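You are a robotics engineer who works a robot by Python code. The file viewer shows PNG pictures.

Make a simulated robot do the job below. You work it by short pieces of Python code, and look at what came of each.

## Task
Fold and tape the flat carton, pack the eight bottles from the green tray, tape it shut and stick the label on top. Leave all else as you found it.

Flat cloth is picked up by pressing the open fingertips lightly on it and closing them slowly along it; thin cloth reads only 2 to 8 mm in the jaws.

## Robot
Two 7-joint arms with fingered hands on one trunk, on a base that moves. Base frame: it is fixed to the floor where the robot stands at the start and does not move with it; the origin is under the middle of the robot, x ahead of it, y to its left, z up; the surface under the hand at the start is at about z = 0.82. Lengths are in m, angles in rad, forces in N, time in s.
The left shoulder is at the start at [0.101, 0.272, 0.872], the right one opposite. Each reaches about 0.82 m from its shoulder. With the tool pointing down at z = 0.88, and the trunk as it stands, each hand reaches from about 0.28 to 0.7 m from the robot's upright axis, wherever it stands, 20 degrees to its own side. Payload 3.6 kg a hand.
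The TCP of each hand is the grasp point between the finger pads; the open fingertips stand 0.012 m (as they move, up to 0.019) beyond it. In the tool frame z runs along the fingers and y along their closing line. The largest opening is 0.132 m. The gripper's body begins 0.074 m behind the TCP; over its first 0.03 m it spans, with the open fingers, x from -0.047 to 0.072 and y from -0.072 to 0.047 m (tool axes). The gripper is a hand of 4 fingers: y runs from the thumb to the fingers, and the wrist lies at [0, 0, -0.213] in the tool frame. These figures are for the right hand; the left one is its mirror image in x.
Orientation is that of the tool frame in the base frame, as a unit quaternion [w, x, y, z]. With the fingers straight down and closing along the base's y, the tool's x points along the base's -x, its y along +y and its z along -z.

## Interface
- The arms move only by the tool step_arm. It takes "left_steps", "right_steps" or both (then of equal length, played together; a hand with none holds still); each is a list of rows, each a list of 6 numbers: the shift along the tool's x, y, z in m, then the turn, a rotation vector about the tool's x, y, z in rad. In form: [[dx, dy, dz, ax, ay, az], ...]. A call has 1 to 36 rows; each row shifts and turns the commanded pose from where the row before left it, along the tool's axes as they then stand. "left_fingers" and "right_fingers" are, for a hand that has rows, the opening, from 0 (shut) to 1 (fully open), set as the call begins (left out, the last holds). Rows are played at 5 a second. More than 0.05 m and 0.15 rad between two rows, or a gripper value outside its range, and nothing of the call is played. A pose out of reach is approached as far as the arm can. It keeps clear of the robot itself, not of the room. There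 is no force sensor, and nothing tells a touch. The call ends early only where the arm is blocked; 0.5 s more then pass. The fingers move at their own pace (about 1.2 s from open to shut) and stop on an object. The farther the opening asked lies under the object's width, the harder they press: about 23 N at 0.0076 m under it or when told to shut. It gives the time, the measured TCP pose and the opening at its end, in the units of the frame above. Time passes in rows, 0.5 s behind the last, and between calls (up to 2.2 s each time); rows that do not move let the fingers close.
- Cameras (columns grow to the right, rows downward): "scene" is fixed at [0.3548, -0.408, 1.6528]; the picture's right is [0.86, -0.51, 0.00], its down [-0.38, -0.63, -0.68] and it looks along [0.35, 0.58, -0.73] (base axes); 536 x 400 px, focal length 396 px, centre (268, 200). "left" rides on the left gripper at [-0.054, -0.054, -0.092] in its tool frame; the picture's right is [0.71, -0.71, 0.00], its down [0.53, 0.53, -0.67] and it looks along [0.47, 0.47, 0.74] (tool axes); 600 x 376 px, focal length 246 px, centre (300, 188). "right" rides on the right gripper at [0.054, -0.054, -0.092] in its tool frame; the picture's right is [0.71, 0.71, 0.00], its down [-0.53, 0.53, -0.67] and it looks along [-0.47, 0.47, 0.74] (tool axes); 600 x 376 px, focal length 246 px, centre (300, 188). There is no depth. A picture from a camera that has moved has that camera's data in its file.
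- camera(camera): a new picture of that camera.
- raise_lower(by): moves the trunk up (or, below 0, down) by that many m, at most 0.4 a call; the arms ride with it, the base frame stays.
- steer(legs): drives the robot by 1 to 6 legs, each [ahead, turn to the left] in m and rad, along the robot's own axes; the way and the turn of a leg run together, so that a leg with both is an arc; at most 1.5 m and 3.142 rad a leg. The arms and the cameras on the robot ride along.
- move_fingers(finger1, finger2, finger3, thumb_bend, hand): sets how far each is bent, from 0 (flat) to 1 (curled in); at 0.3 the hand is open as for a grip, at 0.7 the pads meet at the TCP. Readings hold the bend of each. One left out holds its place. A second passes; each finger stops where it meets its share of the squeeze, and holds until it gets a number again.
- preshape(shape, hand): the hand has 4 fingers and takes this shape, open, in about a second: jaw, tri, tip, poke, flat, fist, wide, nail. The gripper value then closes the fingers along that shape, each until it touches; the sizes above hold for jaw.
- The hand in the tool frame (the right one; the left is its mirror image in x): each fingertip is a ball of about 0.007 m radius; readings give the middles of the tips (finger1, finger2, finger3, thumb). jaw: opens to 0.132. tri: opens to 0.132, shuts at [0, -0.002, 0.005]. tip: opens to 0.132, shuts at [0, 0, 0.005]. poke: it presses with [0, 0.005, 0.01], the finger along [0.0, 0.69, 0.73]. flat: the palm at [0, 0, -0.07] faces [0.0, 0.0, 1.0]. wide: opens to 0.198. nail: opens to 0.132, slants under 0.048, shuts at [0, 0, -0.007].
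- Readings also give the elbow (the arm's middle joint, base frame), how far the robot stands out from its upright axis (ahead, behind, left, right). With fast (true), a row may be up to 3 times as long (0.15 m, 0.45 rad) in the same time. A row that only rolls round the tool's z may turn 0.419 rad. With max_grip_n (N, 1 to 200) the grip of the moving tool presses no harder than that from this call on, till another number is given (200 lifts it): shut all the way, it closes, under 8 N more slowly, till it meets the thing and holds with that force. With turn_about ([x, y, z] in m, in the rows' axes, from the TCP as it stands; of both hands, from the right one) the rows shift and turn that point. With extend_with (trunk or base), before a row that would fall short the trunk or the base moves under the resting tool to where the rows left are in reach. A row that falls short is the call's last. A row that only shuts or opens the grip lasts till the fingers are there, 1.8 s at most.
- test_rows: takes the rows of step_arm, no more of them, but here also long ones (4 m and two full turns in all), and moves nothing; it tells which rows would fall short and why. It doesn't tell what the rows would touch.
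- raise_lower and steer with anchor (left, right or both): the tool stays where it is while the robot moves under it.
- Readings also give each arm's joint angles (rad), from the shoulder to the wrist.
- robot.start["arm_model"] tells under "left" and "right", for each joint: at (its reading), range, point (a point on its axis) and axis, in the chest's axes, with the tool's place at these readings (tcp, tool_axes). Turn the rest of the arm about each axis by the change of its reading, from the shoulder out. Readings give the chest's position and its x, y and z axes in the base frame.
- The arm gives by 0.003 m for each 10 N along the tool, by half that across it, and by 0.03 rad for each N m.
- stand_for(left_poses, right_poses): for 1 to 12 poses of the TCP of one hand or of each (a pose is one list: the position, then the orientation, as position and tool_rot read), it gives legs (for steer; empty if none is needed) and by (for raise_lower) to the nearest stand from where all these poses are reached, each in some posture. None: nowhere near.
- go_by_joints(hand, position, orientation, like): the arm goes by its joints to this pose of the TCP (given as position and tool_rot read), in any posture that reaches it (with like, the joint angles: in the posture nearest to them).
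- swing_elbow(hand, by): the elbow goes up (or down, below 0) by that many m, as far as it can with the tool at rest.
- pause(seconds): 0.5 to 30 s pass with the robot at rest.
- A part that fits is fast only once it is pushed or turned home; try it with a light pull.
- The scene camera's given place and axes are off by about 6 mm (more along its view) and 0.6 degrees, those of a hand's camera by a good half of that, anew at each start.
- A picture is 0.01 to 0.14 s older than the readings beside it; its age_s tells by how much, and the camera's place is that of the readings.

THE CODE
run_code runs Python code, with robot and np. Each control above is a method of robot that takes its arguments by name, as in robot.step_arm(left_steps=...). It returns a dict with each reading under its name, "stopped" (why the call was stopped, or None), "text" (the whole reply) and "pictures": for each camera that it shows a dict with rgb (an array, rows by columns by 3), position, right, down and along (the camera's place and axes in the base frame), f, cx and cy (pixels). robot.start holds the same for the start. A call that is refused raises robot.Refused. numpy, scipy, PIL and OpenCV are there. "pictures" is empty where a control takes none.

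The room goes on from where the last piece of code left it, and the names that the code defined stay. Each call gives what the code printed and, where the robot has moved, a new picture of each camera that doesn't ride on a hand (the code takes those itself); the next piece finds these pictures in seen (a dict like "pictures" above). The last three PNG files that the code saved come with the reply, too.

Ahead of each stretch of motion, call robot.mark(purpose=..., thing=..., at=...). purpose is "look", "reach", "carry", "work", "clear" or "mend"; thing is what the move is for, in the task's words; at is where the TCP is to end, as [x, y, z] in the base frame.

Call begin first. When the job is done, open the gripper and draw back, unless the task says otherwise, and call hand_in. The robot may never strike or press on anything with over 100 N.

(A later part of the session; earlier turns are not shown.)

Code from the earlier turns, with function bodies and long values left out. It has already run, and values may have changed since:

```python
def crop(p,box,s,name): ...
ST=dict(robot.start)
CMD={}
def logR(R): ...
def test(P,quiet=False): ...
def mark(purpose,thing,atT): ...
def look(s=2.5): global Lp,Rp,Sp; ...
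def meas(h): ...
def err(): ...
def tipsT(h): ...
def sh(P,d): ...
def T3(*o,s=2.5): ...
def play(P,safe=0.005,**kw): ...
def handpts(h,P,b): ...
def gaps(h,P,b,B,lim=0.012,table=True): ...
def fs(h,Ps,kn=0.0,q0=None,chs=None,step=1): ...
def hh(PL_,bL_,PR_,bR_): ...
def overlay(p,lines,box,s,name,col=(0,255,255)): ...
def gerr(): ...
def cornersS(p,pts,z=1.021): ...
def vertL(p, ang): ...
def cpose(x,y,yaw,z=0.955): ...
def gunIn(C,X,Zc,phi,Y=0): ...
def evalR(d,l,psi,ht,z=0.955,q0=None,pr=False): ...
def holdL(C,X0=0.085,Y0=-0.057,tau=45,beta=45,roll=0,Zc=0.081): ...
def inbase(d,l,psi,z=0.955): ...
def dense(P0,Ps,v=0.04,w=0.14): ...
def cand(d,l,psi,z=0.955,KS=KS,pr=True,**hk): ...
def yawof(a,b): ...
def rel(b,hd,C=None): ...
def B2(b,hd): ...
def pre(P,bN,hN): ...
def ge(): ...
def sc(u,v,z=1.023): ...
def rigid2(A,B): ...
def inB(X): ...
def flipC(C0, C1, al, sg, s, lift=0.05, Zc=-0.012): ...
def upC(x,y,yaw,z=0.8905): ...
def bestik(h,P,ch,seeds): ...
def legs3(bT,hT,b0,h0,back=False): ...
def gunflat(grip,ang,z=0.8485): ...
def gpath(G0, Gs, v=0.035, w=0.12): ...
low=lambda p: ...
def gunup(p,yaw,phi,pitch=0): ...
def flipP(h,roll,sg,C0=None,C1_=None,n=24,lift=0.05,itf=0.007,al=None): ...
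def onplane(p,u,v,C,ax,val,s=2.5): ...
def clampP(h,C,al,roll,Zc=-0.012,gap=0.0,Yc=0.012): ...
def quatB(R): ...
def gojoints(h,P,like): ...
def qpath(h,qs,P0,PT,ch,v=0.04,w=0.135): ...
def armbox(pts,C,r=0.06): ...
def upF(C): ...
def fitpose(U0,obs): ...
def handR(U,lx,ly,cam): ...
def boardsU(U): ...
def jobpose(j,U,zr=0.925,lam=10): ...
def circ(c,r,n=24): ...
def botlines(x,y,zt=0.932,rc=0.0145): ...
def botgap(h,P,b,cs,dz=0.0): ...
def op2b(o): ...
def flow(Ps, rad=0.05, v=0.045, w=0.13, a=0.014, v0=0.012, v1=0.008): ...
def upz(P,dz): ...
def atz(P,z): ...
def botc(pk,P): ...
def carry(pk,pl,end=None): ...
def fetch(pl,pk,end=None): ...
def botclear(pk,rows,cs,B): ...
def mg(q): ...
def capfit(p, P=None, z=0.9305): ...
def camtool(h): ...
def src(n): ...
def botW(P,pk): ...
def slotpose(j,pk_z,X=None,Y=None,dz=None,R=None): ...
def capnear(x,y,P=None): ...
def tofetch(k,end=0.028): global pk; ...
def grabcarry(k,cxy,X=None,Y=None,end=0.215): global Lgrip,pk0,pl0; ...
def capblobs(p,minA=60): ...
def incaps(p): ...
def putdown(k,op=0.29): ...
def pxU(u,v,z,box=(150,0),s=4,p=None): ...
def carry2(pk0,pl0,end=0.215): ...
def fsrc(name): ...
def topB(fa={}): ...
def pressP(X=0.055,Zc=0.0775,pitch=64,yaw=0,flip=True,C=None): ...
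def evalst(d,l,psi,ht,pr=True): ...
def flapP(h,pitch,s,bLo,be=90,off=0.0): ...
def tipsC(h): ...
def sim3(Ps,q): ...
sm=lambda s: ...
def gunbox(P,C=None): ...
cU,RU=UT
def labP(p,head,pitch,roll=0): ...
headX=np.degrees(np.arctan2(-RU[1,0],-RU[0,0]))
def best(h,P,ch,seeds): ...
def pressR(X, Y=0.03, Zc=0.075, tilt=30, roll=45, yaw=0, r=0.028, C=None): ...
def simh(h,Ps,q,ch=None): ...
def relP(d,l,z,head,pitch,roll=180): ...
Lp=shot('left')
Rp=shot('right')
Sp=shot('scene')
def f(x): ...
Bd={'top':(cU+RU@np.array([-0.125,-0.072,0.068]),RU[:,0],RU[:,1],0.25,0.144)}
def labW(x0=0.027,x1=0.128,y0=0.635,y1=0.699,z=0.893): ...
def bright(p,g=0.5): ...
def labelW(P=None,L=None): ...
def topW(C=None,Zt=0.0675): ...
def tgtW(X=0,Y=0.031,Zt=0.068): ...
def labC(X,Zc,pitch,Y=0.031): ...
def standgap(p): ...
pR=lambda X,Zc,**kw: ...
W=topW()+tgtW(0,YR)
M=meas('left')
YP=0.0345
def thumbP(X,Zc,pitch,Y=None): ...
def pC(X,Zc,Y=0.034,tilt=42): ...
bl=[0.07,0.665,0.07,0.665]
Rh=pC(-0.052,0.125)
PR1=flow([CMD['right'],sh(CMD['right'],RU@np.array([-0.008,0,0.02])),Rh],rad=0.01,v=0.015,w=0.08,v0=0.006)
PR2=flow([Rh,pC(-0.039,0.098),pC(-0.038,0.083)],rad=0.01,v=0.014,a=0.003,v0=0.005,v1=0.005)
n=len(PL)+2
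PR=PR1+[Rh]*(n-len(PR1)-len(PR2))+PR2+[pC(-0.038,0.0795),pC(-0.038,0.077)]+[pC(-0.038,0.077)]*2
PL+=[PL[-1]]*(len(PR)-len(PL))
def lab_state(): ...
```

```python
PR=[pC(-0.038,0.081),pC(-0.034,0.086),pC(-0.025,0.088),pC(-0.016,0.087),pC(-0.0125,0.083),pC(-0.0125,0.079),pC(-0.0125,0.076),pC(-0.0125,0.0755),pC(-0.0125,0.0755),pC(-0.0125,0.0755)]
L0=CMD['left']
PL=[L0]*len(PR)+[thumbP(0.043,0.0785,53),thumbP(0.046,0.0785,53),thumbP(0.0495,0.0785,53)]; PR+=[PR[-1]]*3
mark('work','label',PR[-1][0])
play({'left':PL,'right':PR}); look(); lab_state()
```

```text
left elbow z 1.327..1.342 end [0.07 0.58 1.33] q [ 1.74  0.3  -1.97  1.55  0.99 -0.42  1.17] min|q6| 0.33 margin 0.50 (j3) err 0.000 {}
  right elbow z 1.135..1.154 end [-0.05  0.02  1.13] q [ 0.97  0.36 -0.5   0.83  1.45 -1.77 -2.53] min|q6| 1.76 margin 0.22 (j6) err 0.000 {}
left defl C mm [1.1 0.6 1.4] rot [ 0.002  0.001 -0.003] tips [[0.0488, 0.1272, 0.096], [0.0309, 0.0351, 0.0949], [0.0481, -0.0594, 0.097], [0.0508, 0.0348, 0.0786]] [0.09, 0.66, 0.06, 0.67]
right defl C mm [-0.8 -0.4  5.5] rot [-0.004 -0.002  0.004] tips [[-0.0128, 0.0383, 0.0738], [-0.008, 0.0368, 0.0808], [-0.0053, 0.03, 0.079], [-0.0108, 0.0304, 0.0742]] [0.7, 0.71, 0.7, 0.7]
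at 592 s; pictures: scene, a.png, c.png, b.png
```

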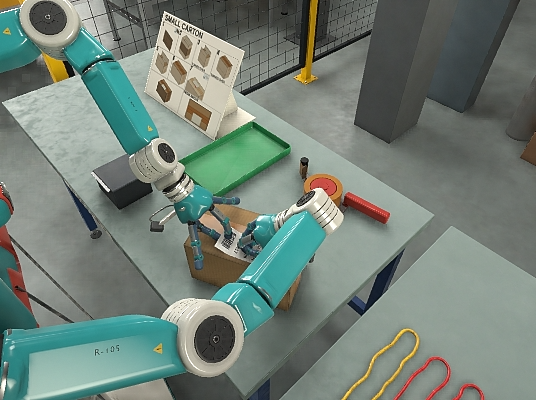

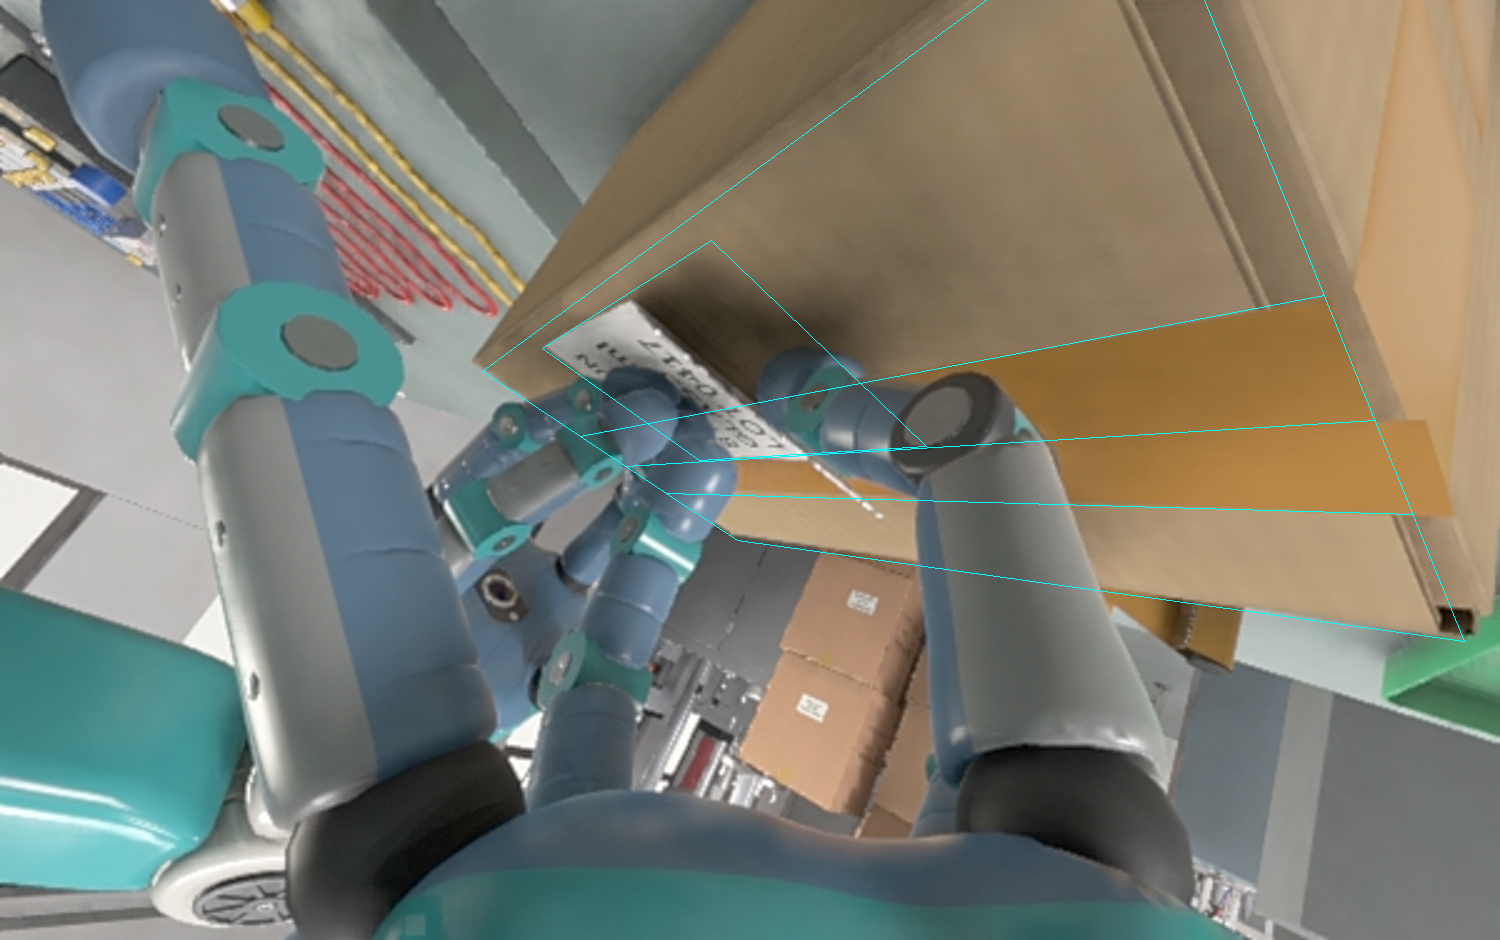

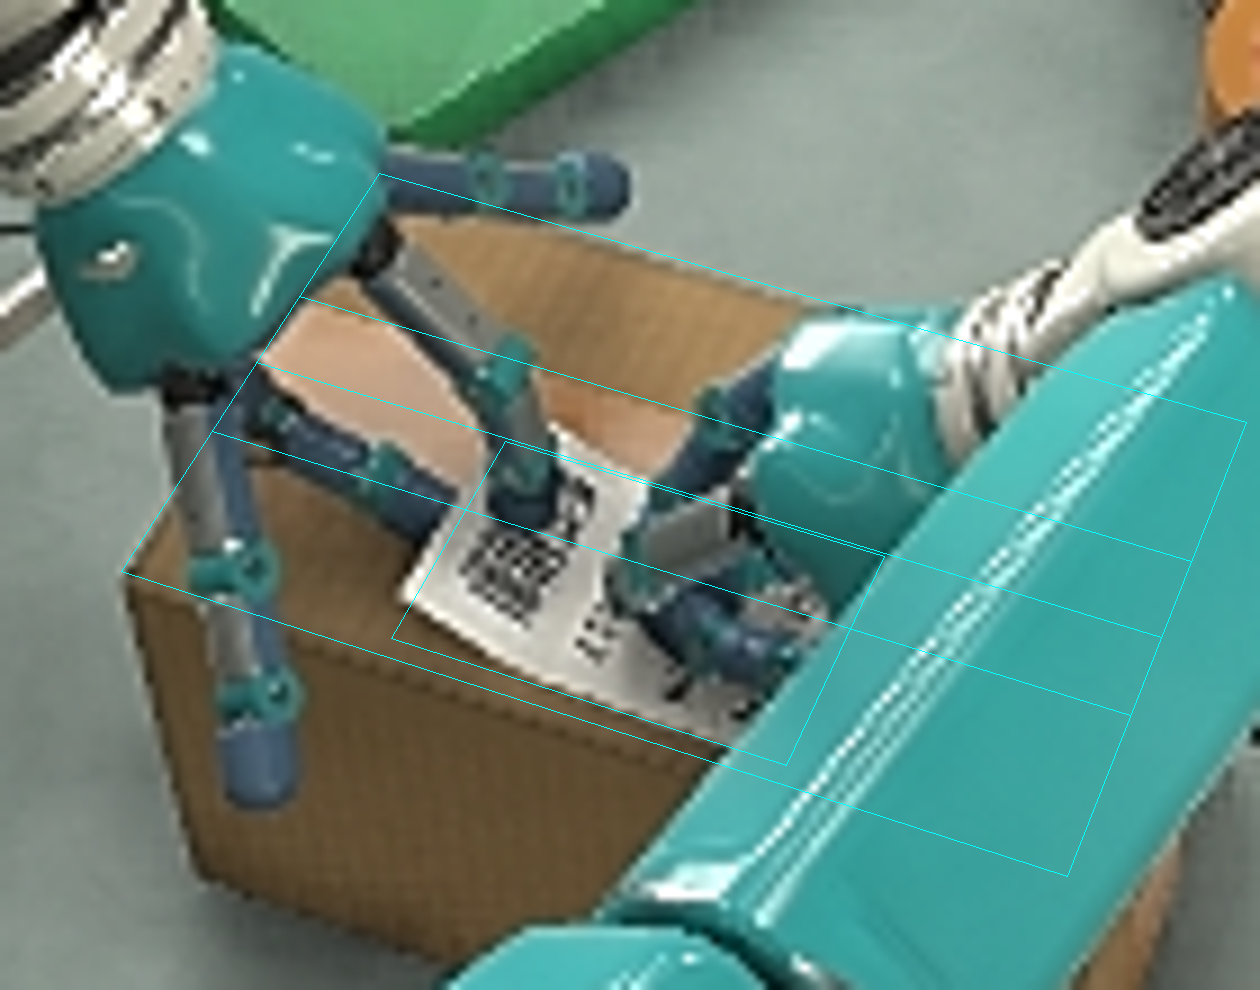

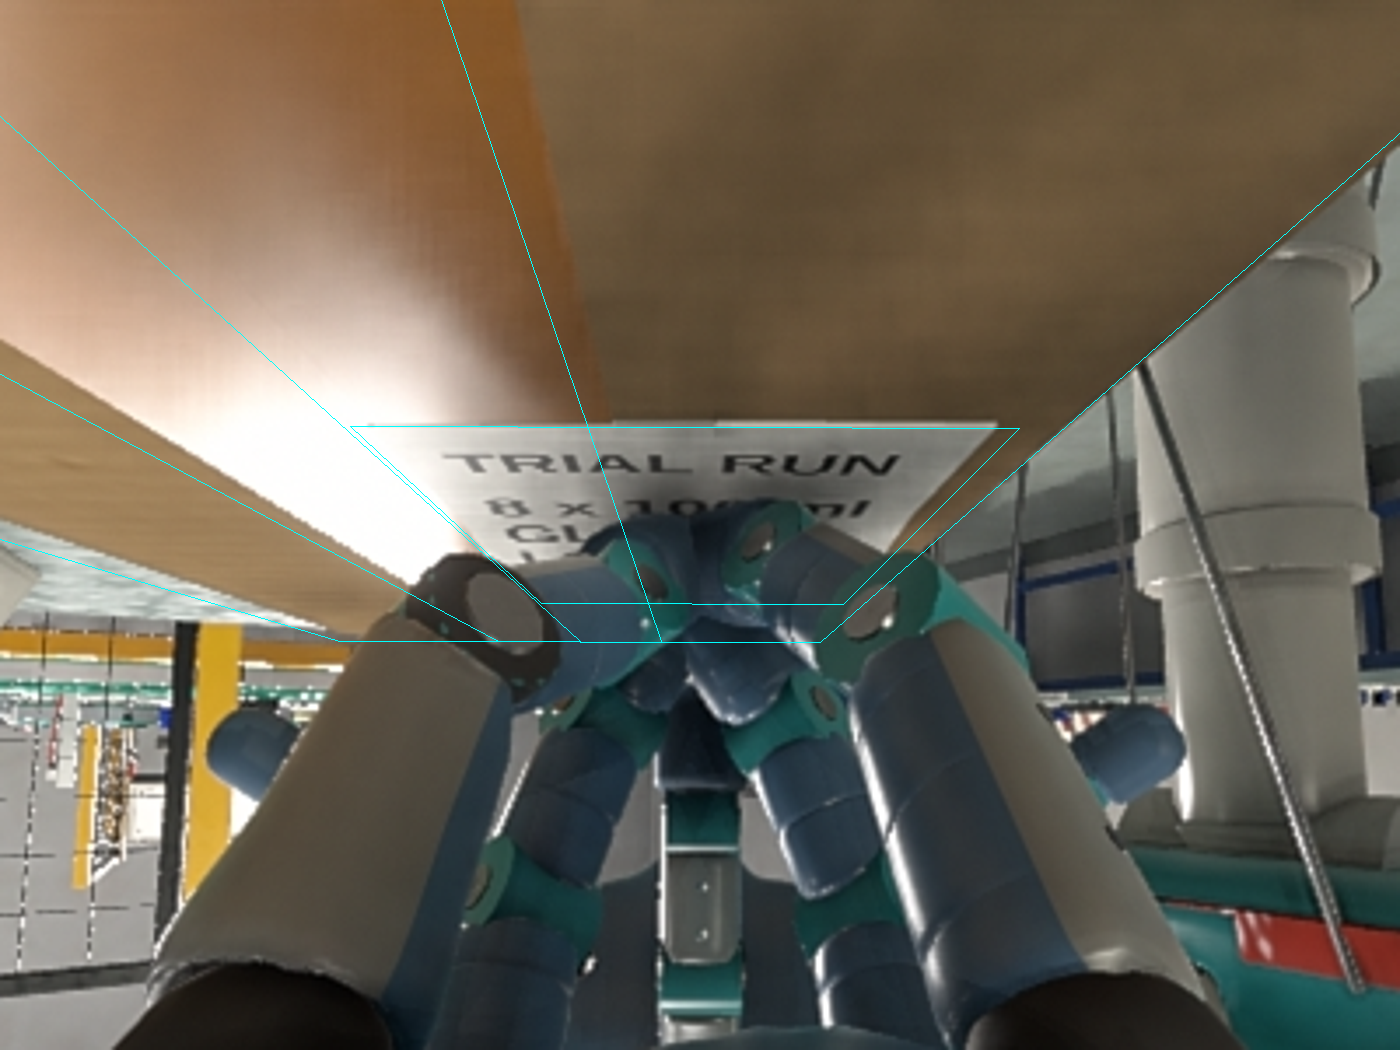

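```python
PL=[thumbP(*k) for k in ((0.053,0.0785,53),(0.058,0.0785,53),(0.064,0.079,52.5),(0.072,0.081,51.5),(0.081,0.085,50))]
mark('clear','label',PL[-1][0])
play({'left':PL}); look(); lab_state()
```

```text
left elbow z 1.321..1.340 end [0.08 0.62 1.32] q [ 1.68  0.42 -1.92  1.74  0.71 -0.5   1.34] min|q6| 0.37 margin 0.53 (j3) err 0.000 {}
left defl C mm [0.9 1.  0.4] rot [-0.003 -0.001 -0.   ] tips [[0.0807, 0.1277, 0.1011], [0.063, 0.0355, 0.1014], [0.0805, -0.0589, 0.1031], [0.0821, 0.0352, 0.0841]] [0.09, 0.66, 0.06, 0.67]
right defl C mm [-0.8 -0.4  5.5] rot [-0.004 -0.002  0.004] tips [[-0.0117, 0.0372, 0.074], [-0.0081, 0.0368, 0.0808], [-0.0054, 0.03, 0.0791], [-0.0109, 0.0304, 0.0742]] [0.7, 0.71, 0.7, 0.7]
at 594 s; pictures: scene, a.png, c.png, b.png
```

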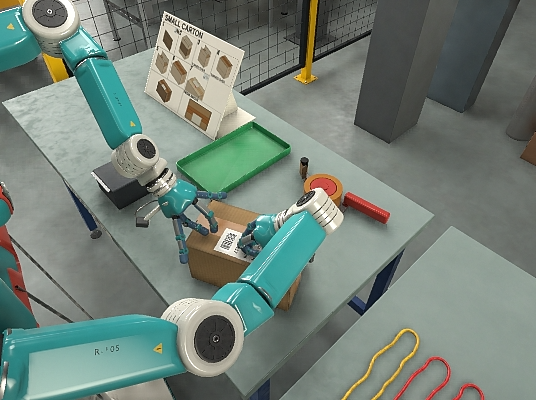

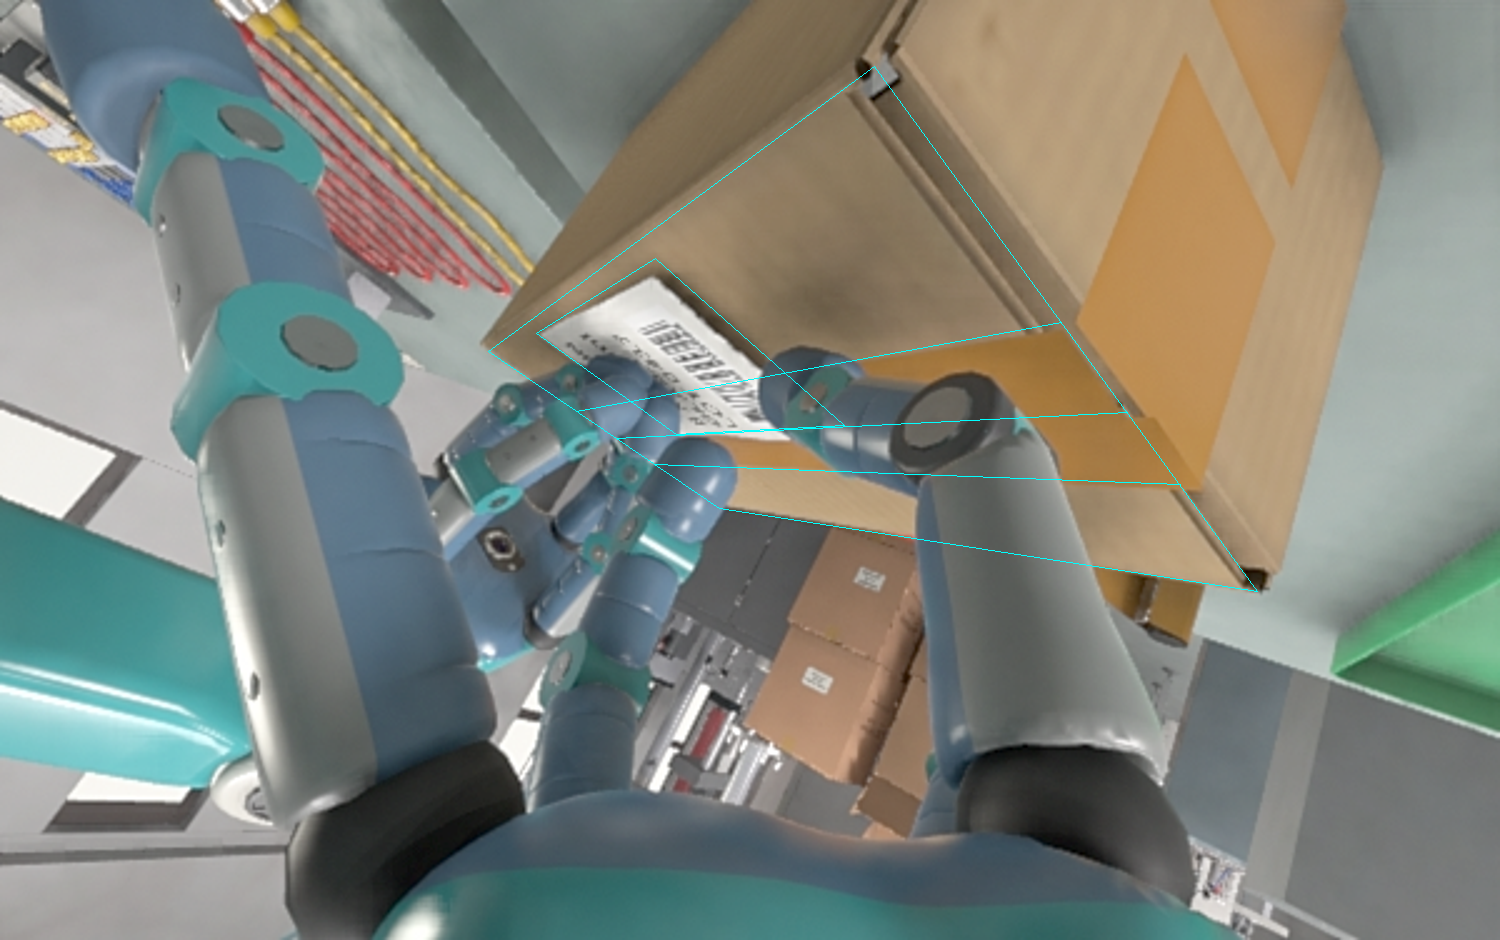

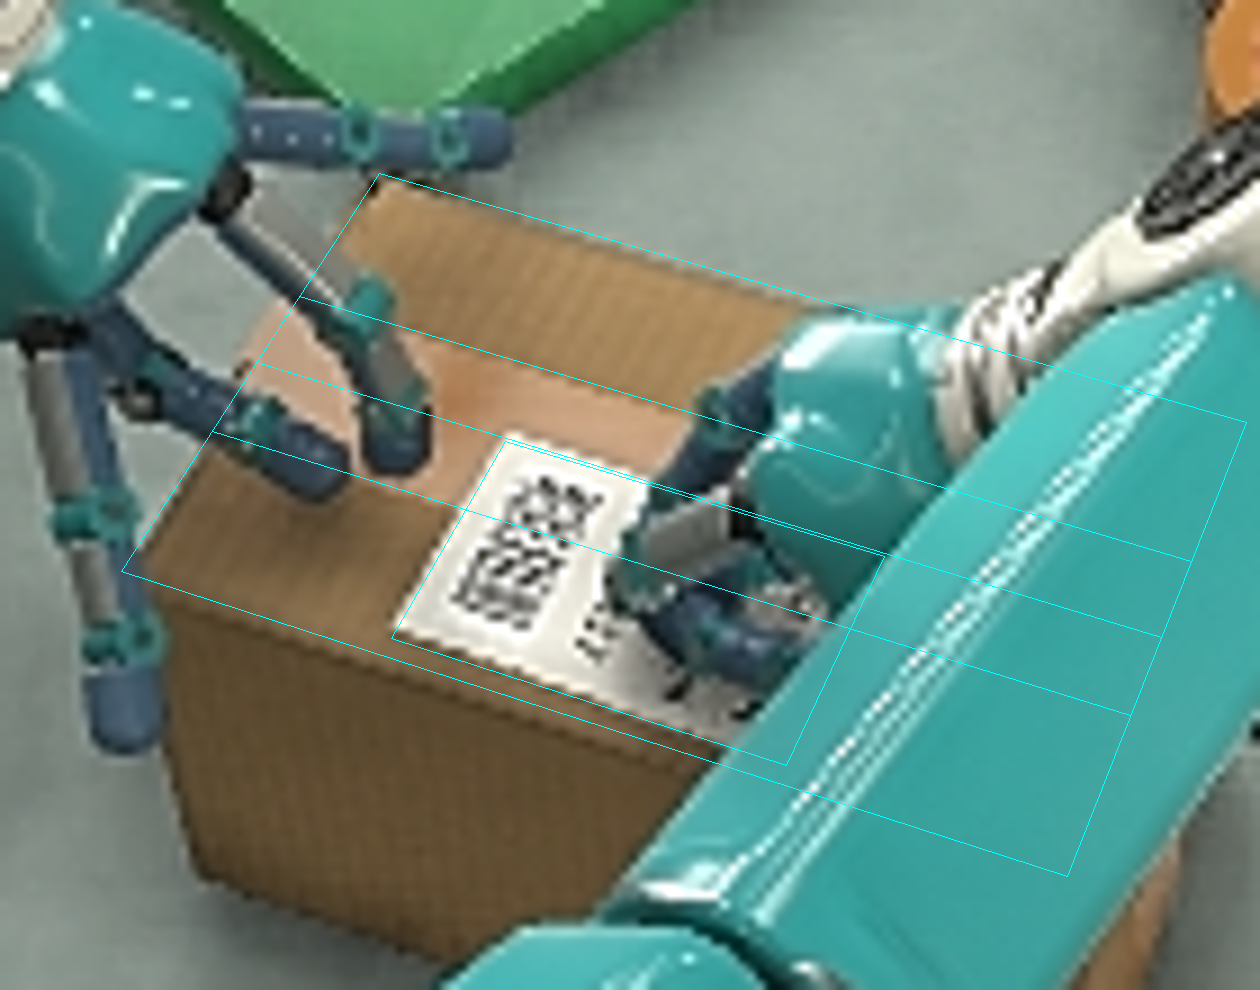

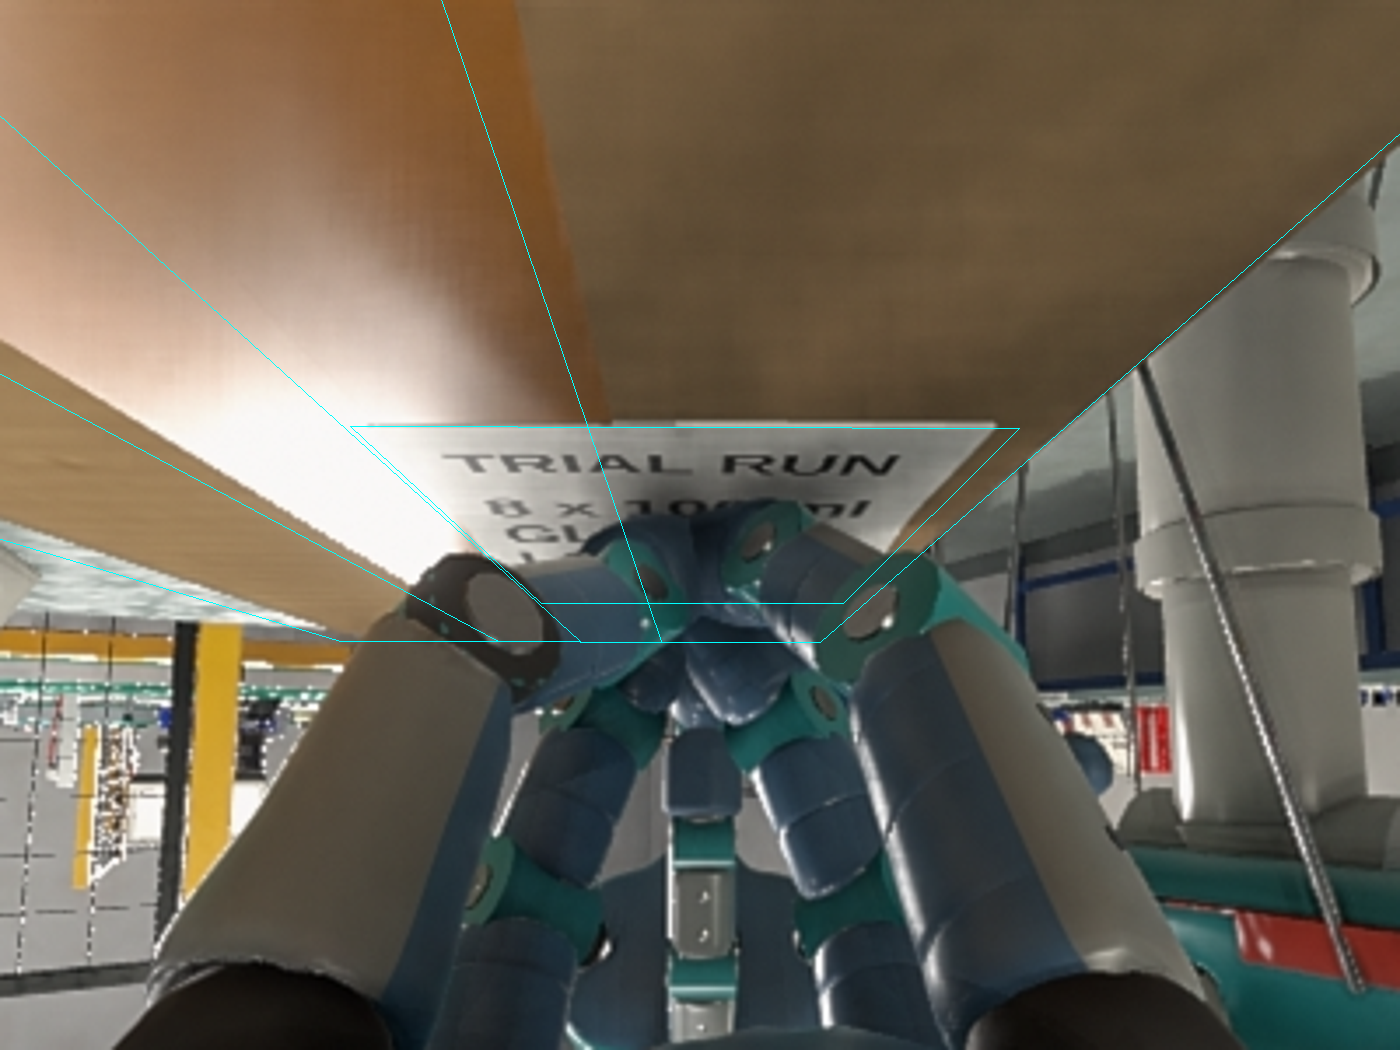

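```python
def hop(x0,x1,zp=0.0757,dw=2):
    return [pC(x0,0.081),pC(x0+0.15*(x1-x0),0.0865),pC(x0+0.5*(x1-x0),0.0895),pC(x0+0.85*(x1-x0),0.088),pC(x1,0.0835),pC(x1,0.079),pC(x1,zp)]+[pC(x1,zp)]*dw
PR=hop(-0.0125,0.010)+hop(0.010,0.0375)
Lb=thumbP(0.185,0.16,32,Y=0.02)
PL=flow([CMD['left'],Lb],v=0.022,w=0.08,a=0.006,v0=0.012,v1=0.006); PL+=[PL[-1]]*(len(PR)-len(PL))
print(min(float(hh(a,bl,b,0.7)[0]) for a,b in zip(PL,PR))); assert test({'left':PL,'right':PR},True)
mark('work','label',PR[-1][0])
play({'left':PL,'right':PR}); look(); lab_state()
```

```text
0.067
  left elbow z 1.269..1.321 end [0.05 0.8  1.27] q [ 1.31  0.94 -1.6   2.28  0.21 -0.67  1.34] min|q6| 0.52 margin 0.23 (j4) err 0.000 {}
  right elbow z 1.111..1.138 end [-0.06  0.03  1.11] q [ 0.89  0.34 -0.52  1.04  1.44 -1.74 -2.36] min|q6| 1.74 margin 0.24 (j6) err 0.000 {}
left defl C mm [ 1.6  1.  -0.4] rot [0.001 0.002 0.002] tips [[0.1903, 0.1131, 0.1752], [0.1736, 0.0209, 0.1806], [0.1909, -0.0735, 0.1764], [0.1861, 0.021, 0.1596]] [0.09, 0.66, 0.06, 0.67]
right defl C mm [ 0.4 -0.4  4.5] rot [-0.004 -0.004  0.003] tips [[0.0395, 0.0371, 0.0731], [0.0431, 0.0368, 0.08], [0.0458, 0.03, 0.0782], [0.0404, 0.0304, 0.0734]] [0.7, 0.71, 0.7, 0.7]
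at 597 s; pictures: scene, a.png, c.png, b.png
```

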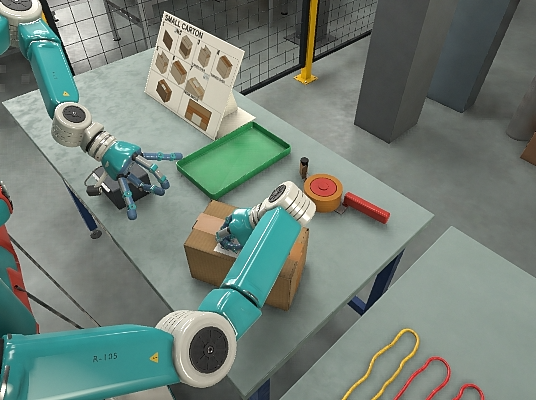

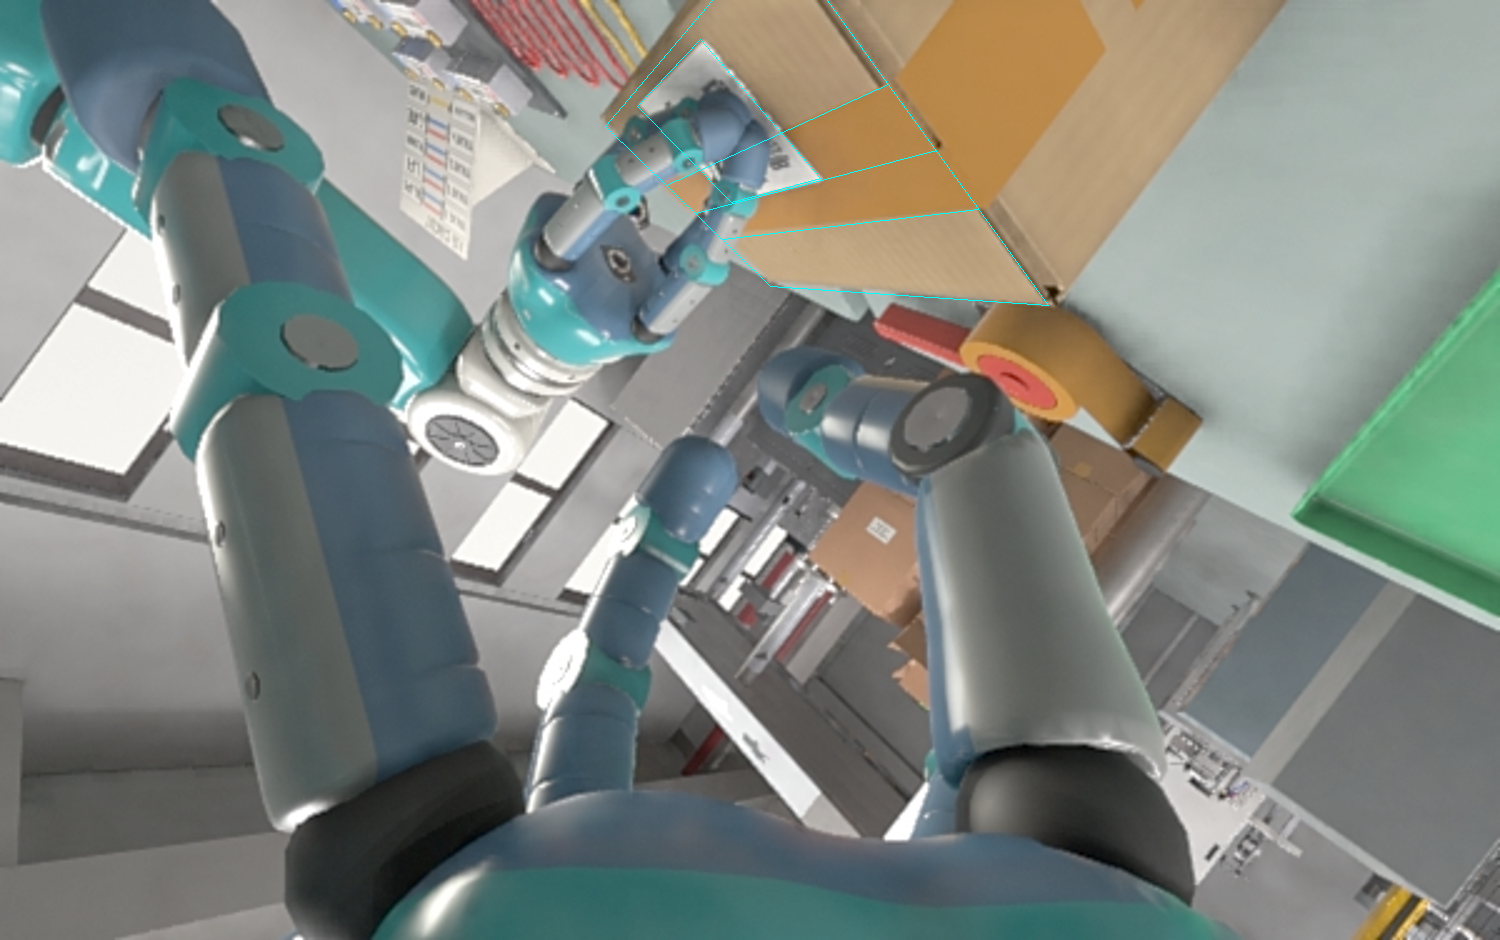

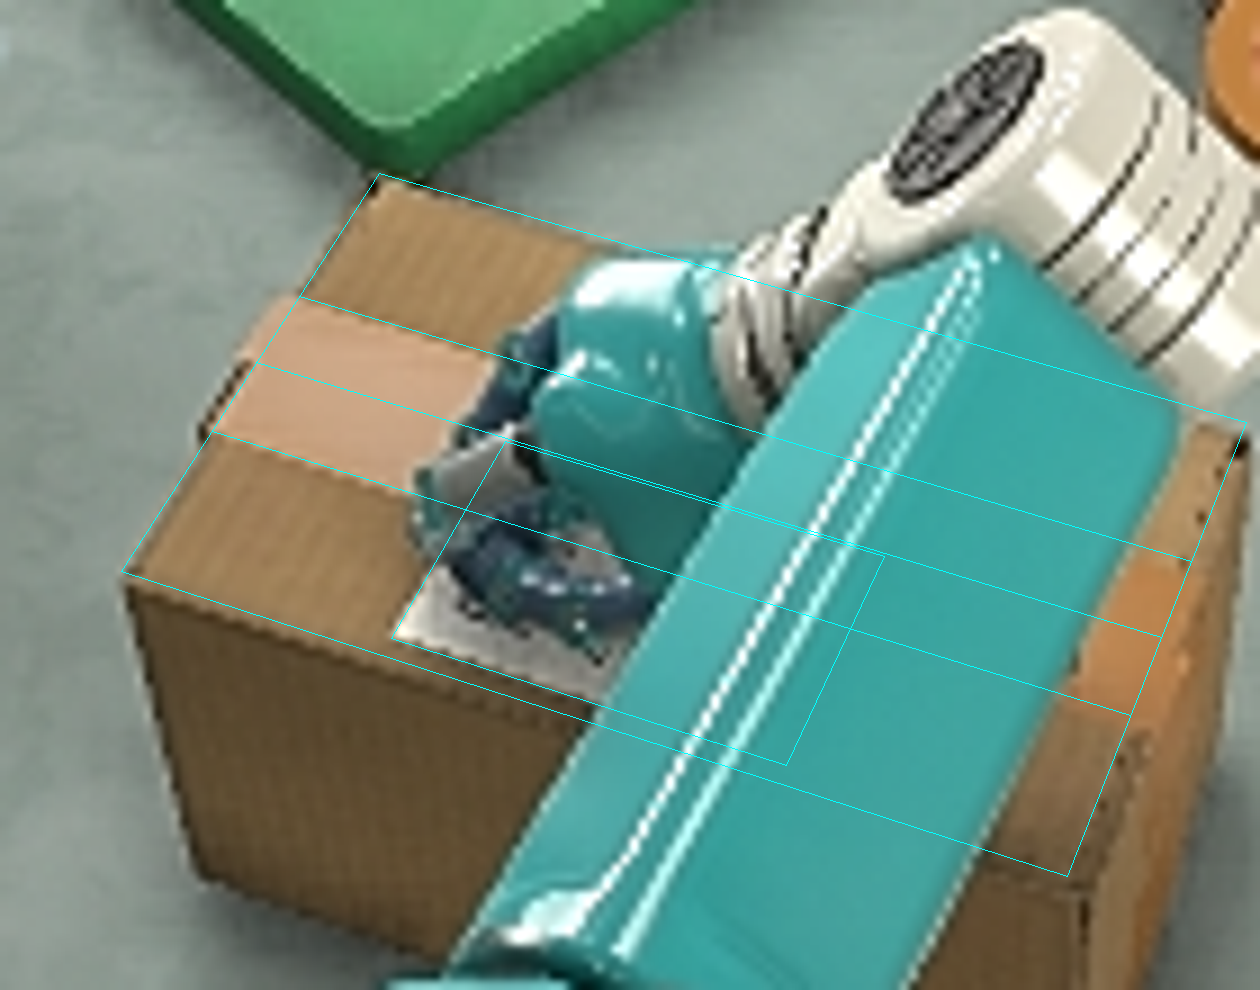

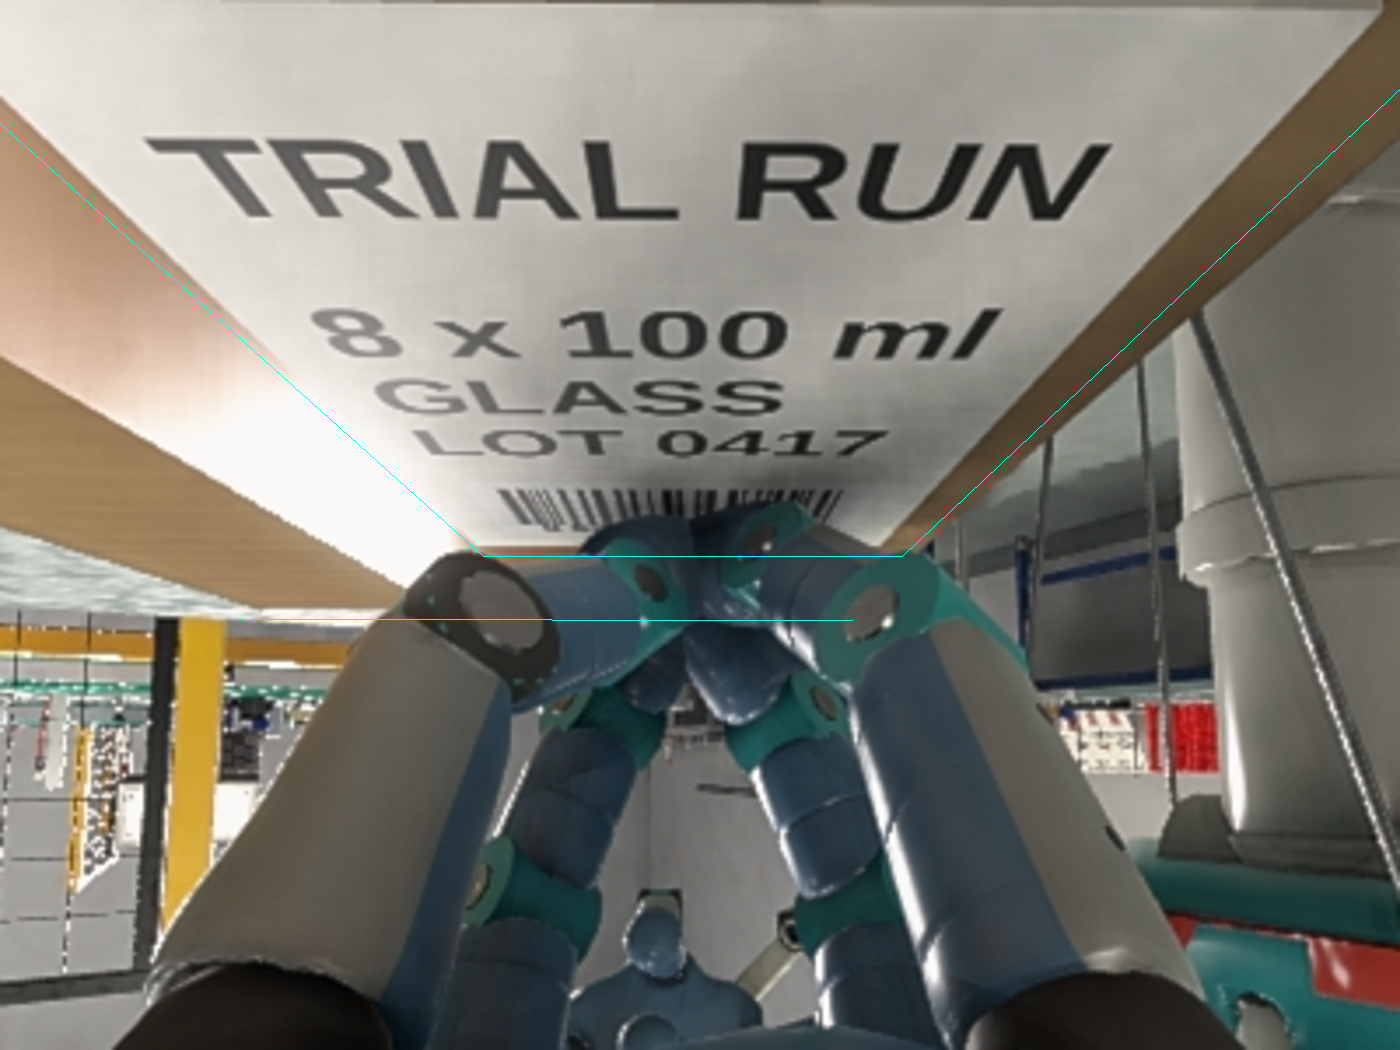

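```python
pS=lambda X,Zc: pressR(X,Y=0.034,Zc=Zc,tilt=35,roll=-45,r=0.0265)
PR=[pC(0.038,0.084),pC(0.041,0.094),pS(0.040,0.088),pS(0.043,0.084),pS(0.044,0.078),pS(0.044,0.0735),pS(0.043,0.0722)]
PR+=[pS(x,0.0722) for x in (0.038,0.030,0.020,0.010,0.0,-0.010,-0.020,-0.030,-0.038,-0.043)]
print([np.round((p[0]-cU)@RU,3).tolist() for p in PR[:8]]); assert test({'right':PR},True)
mark('work','label',PR[-1][0])
play({'right':PR},right_fingers=0.3); look(); lab_state()
```

```text
[[0.038, 0.034, 0.084], [0.041, 0.034, 0.094], [0.052, 0.034, 0.103], [0.055, 0.034, 0.099], [0.056, 0.034, 0.093], [0.056, 0.034, 0.088], [0.055, 0.034, 0.087], [0.05, 0.034, 0.087]]
  right elbow z 1.116..1.147 end [-0.05  0.01  1.15] q [ 0.99  0.42 -0.56  0.9   1.42 -1.75 -2.48] min|q6| 1.70 margin 0.25 (j6) err 0.000 {}
left defl C mm [ 1.8  0.5 -0.5] rot [0.001 0.002 0.002] tips [[0.1904, 0.1126, 0.1752], [0.1738, 0.0204, 0.1805], [0.191, -0.074, 0.1763], [0.1863, 0.0205, 0.1595]] [0.09, 0.66, 0.06, 0.67]
right defl C mm [ 2.  -2.6  2.7] rot [-0.01  -0.004  0.007] tips [[-0.0404, 0.0511, 0.0744], [-0.011, 0.0501, 0.0958], [-0.0102, 0.0123, 0.0967], [-0.0398, 0.0139, 0.0742]] [0.58, 0.58, 0.58, 0.59]
at 601 s; pictures: scene, a.png, c.png, b.png
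```

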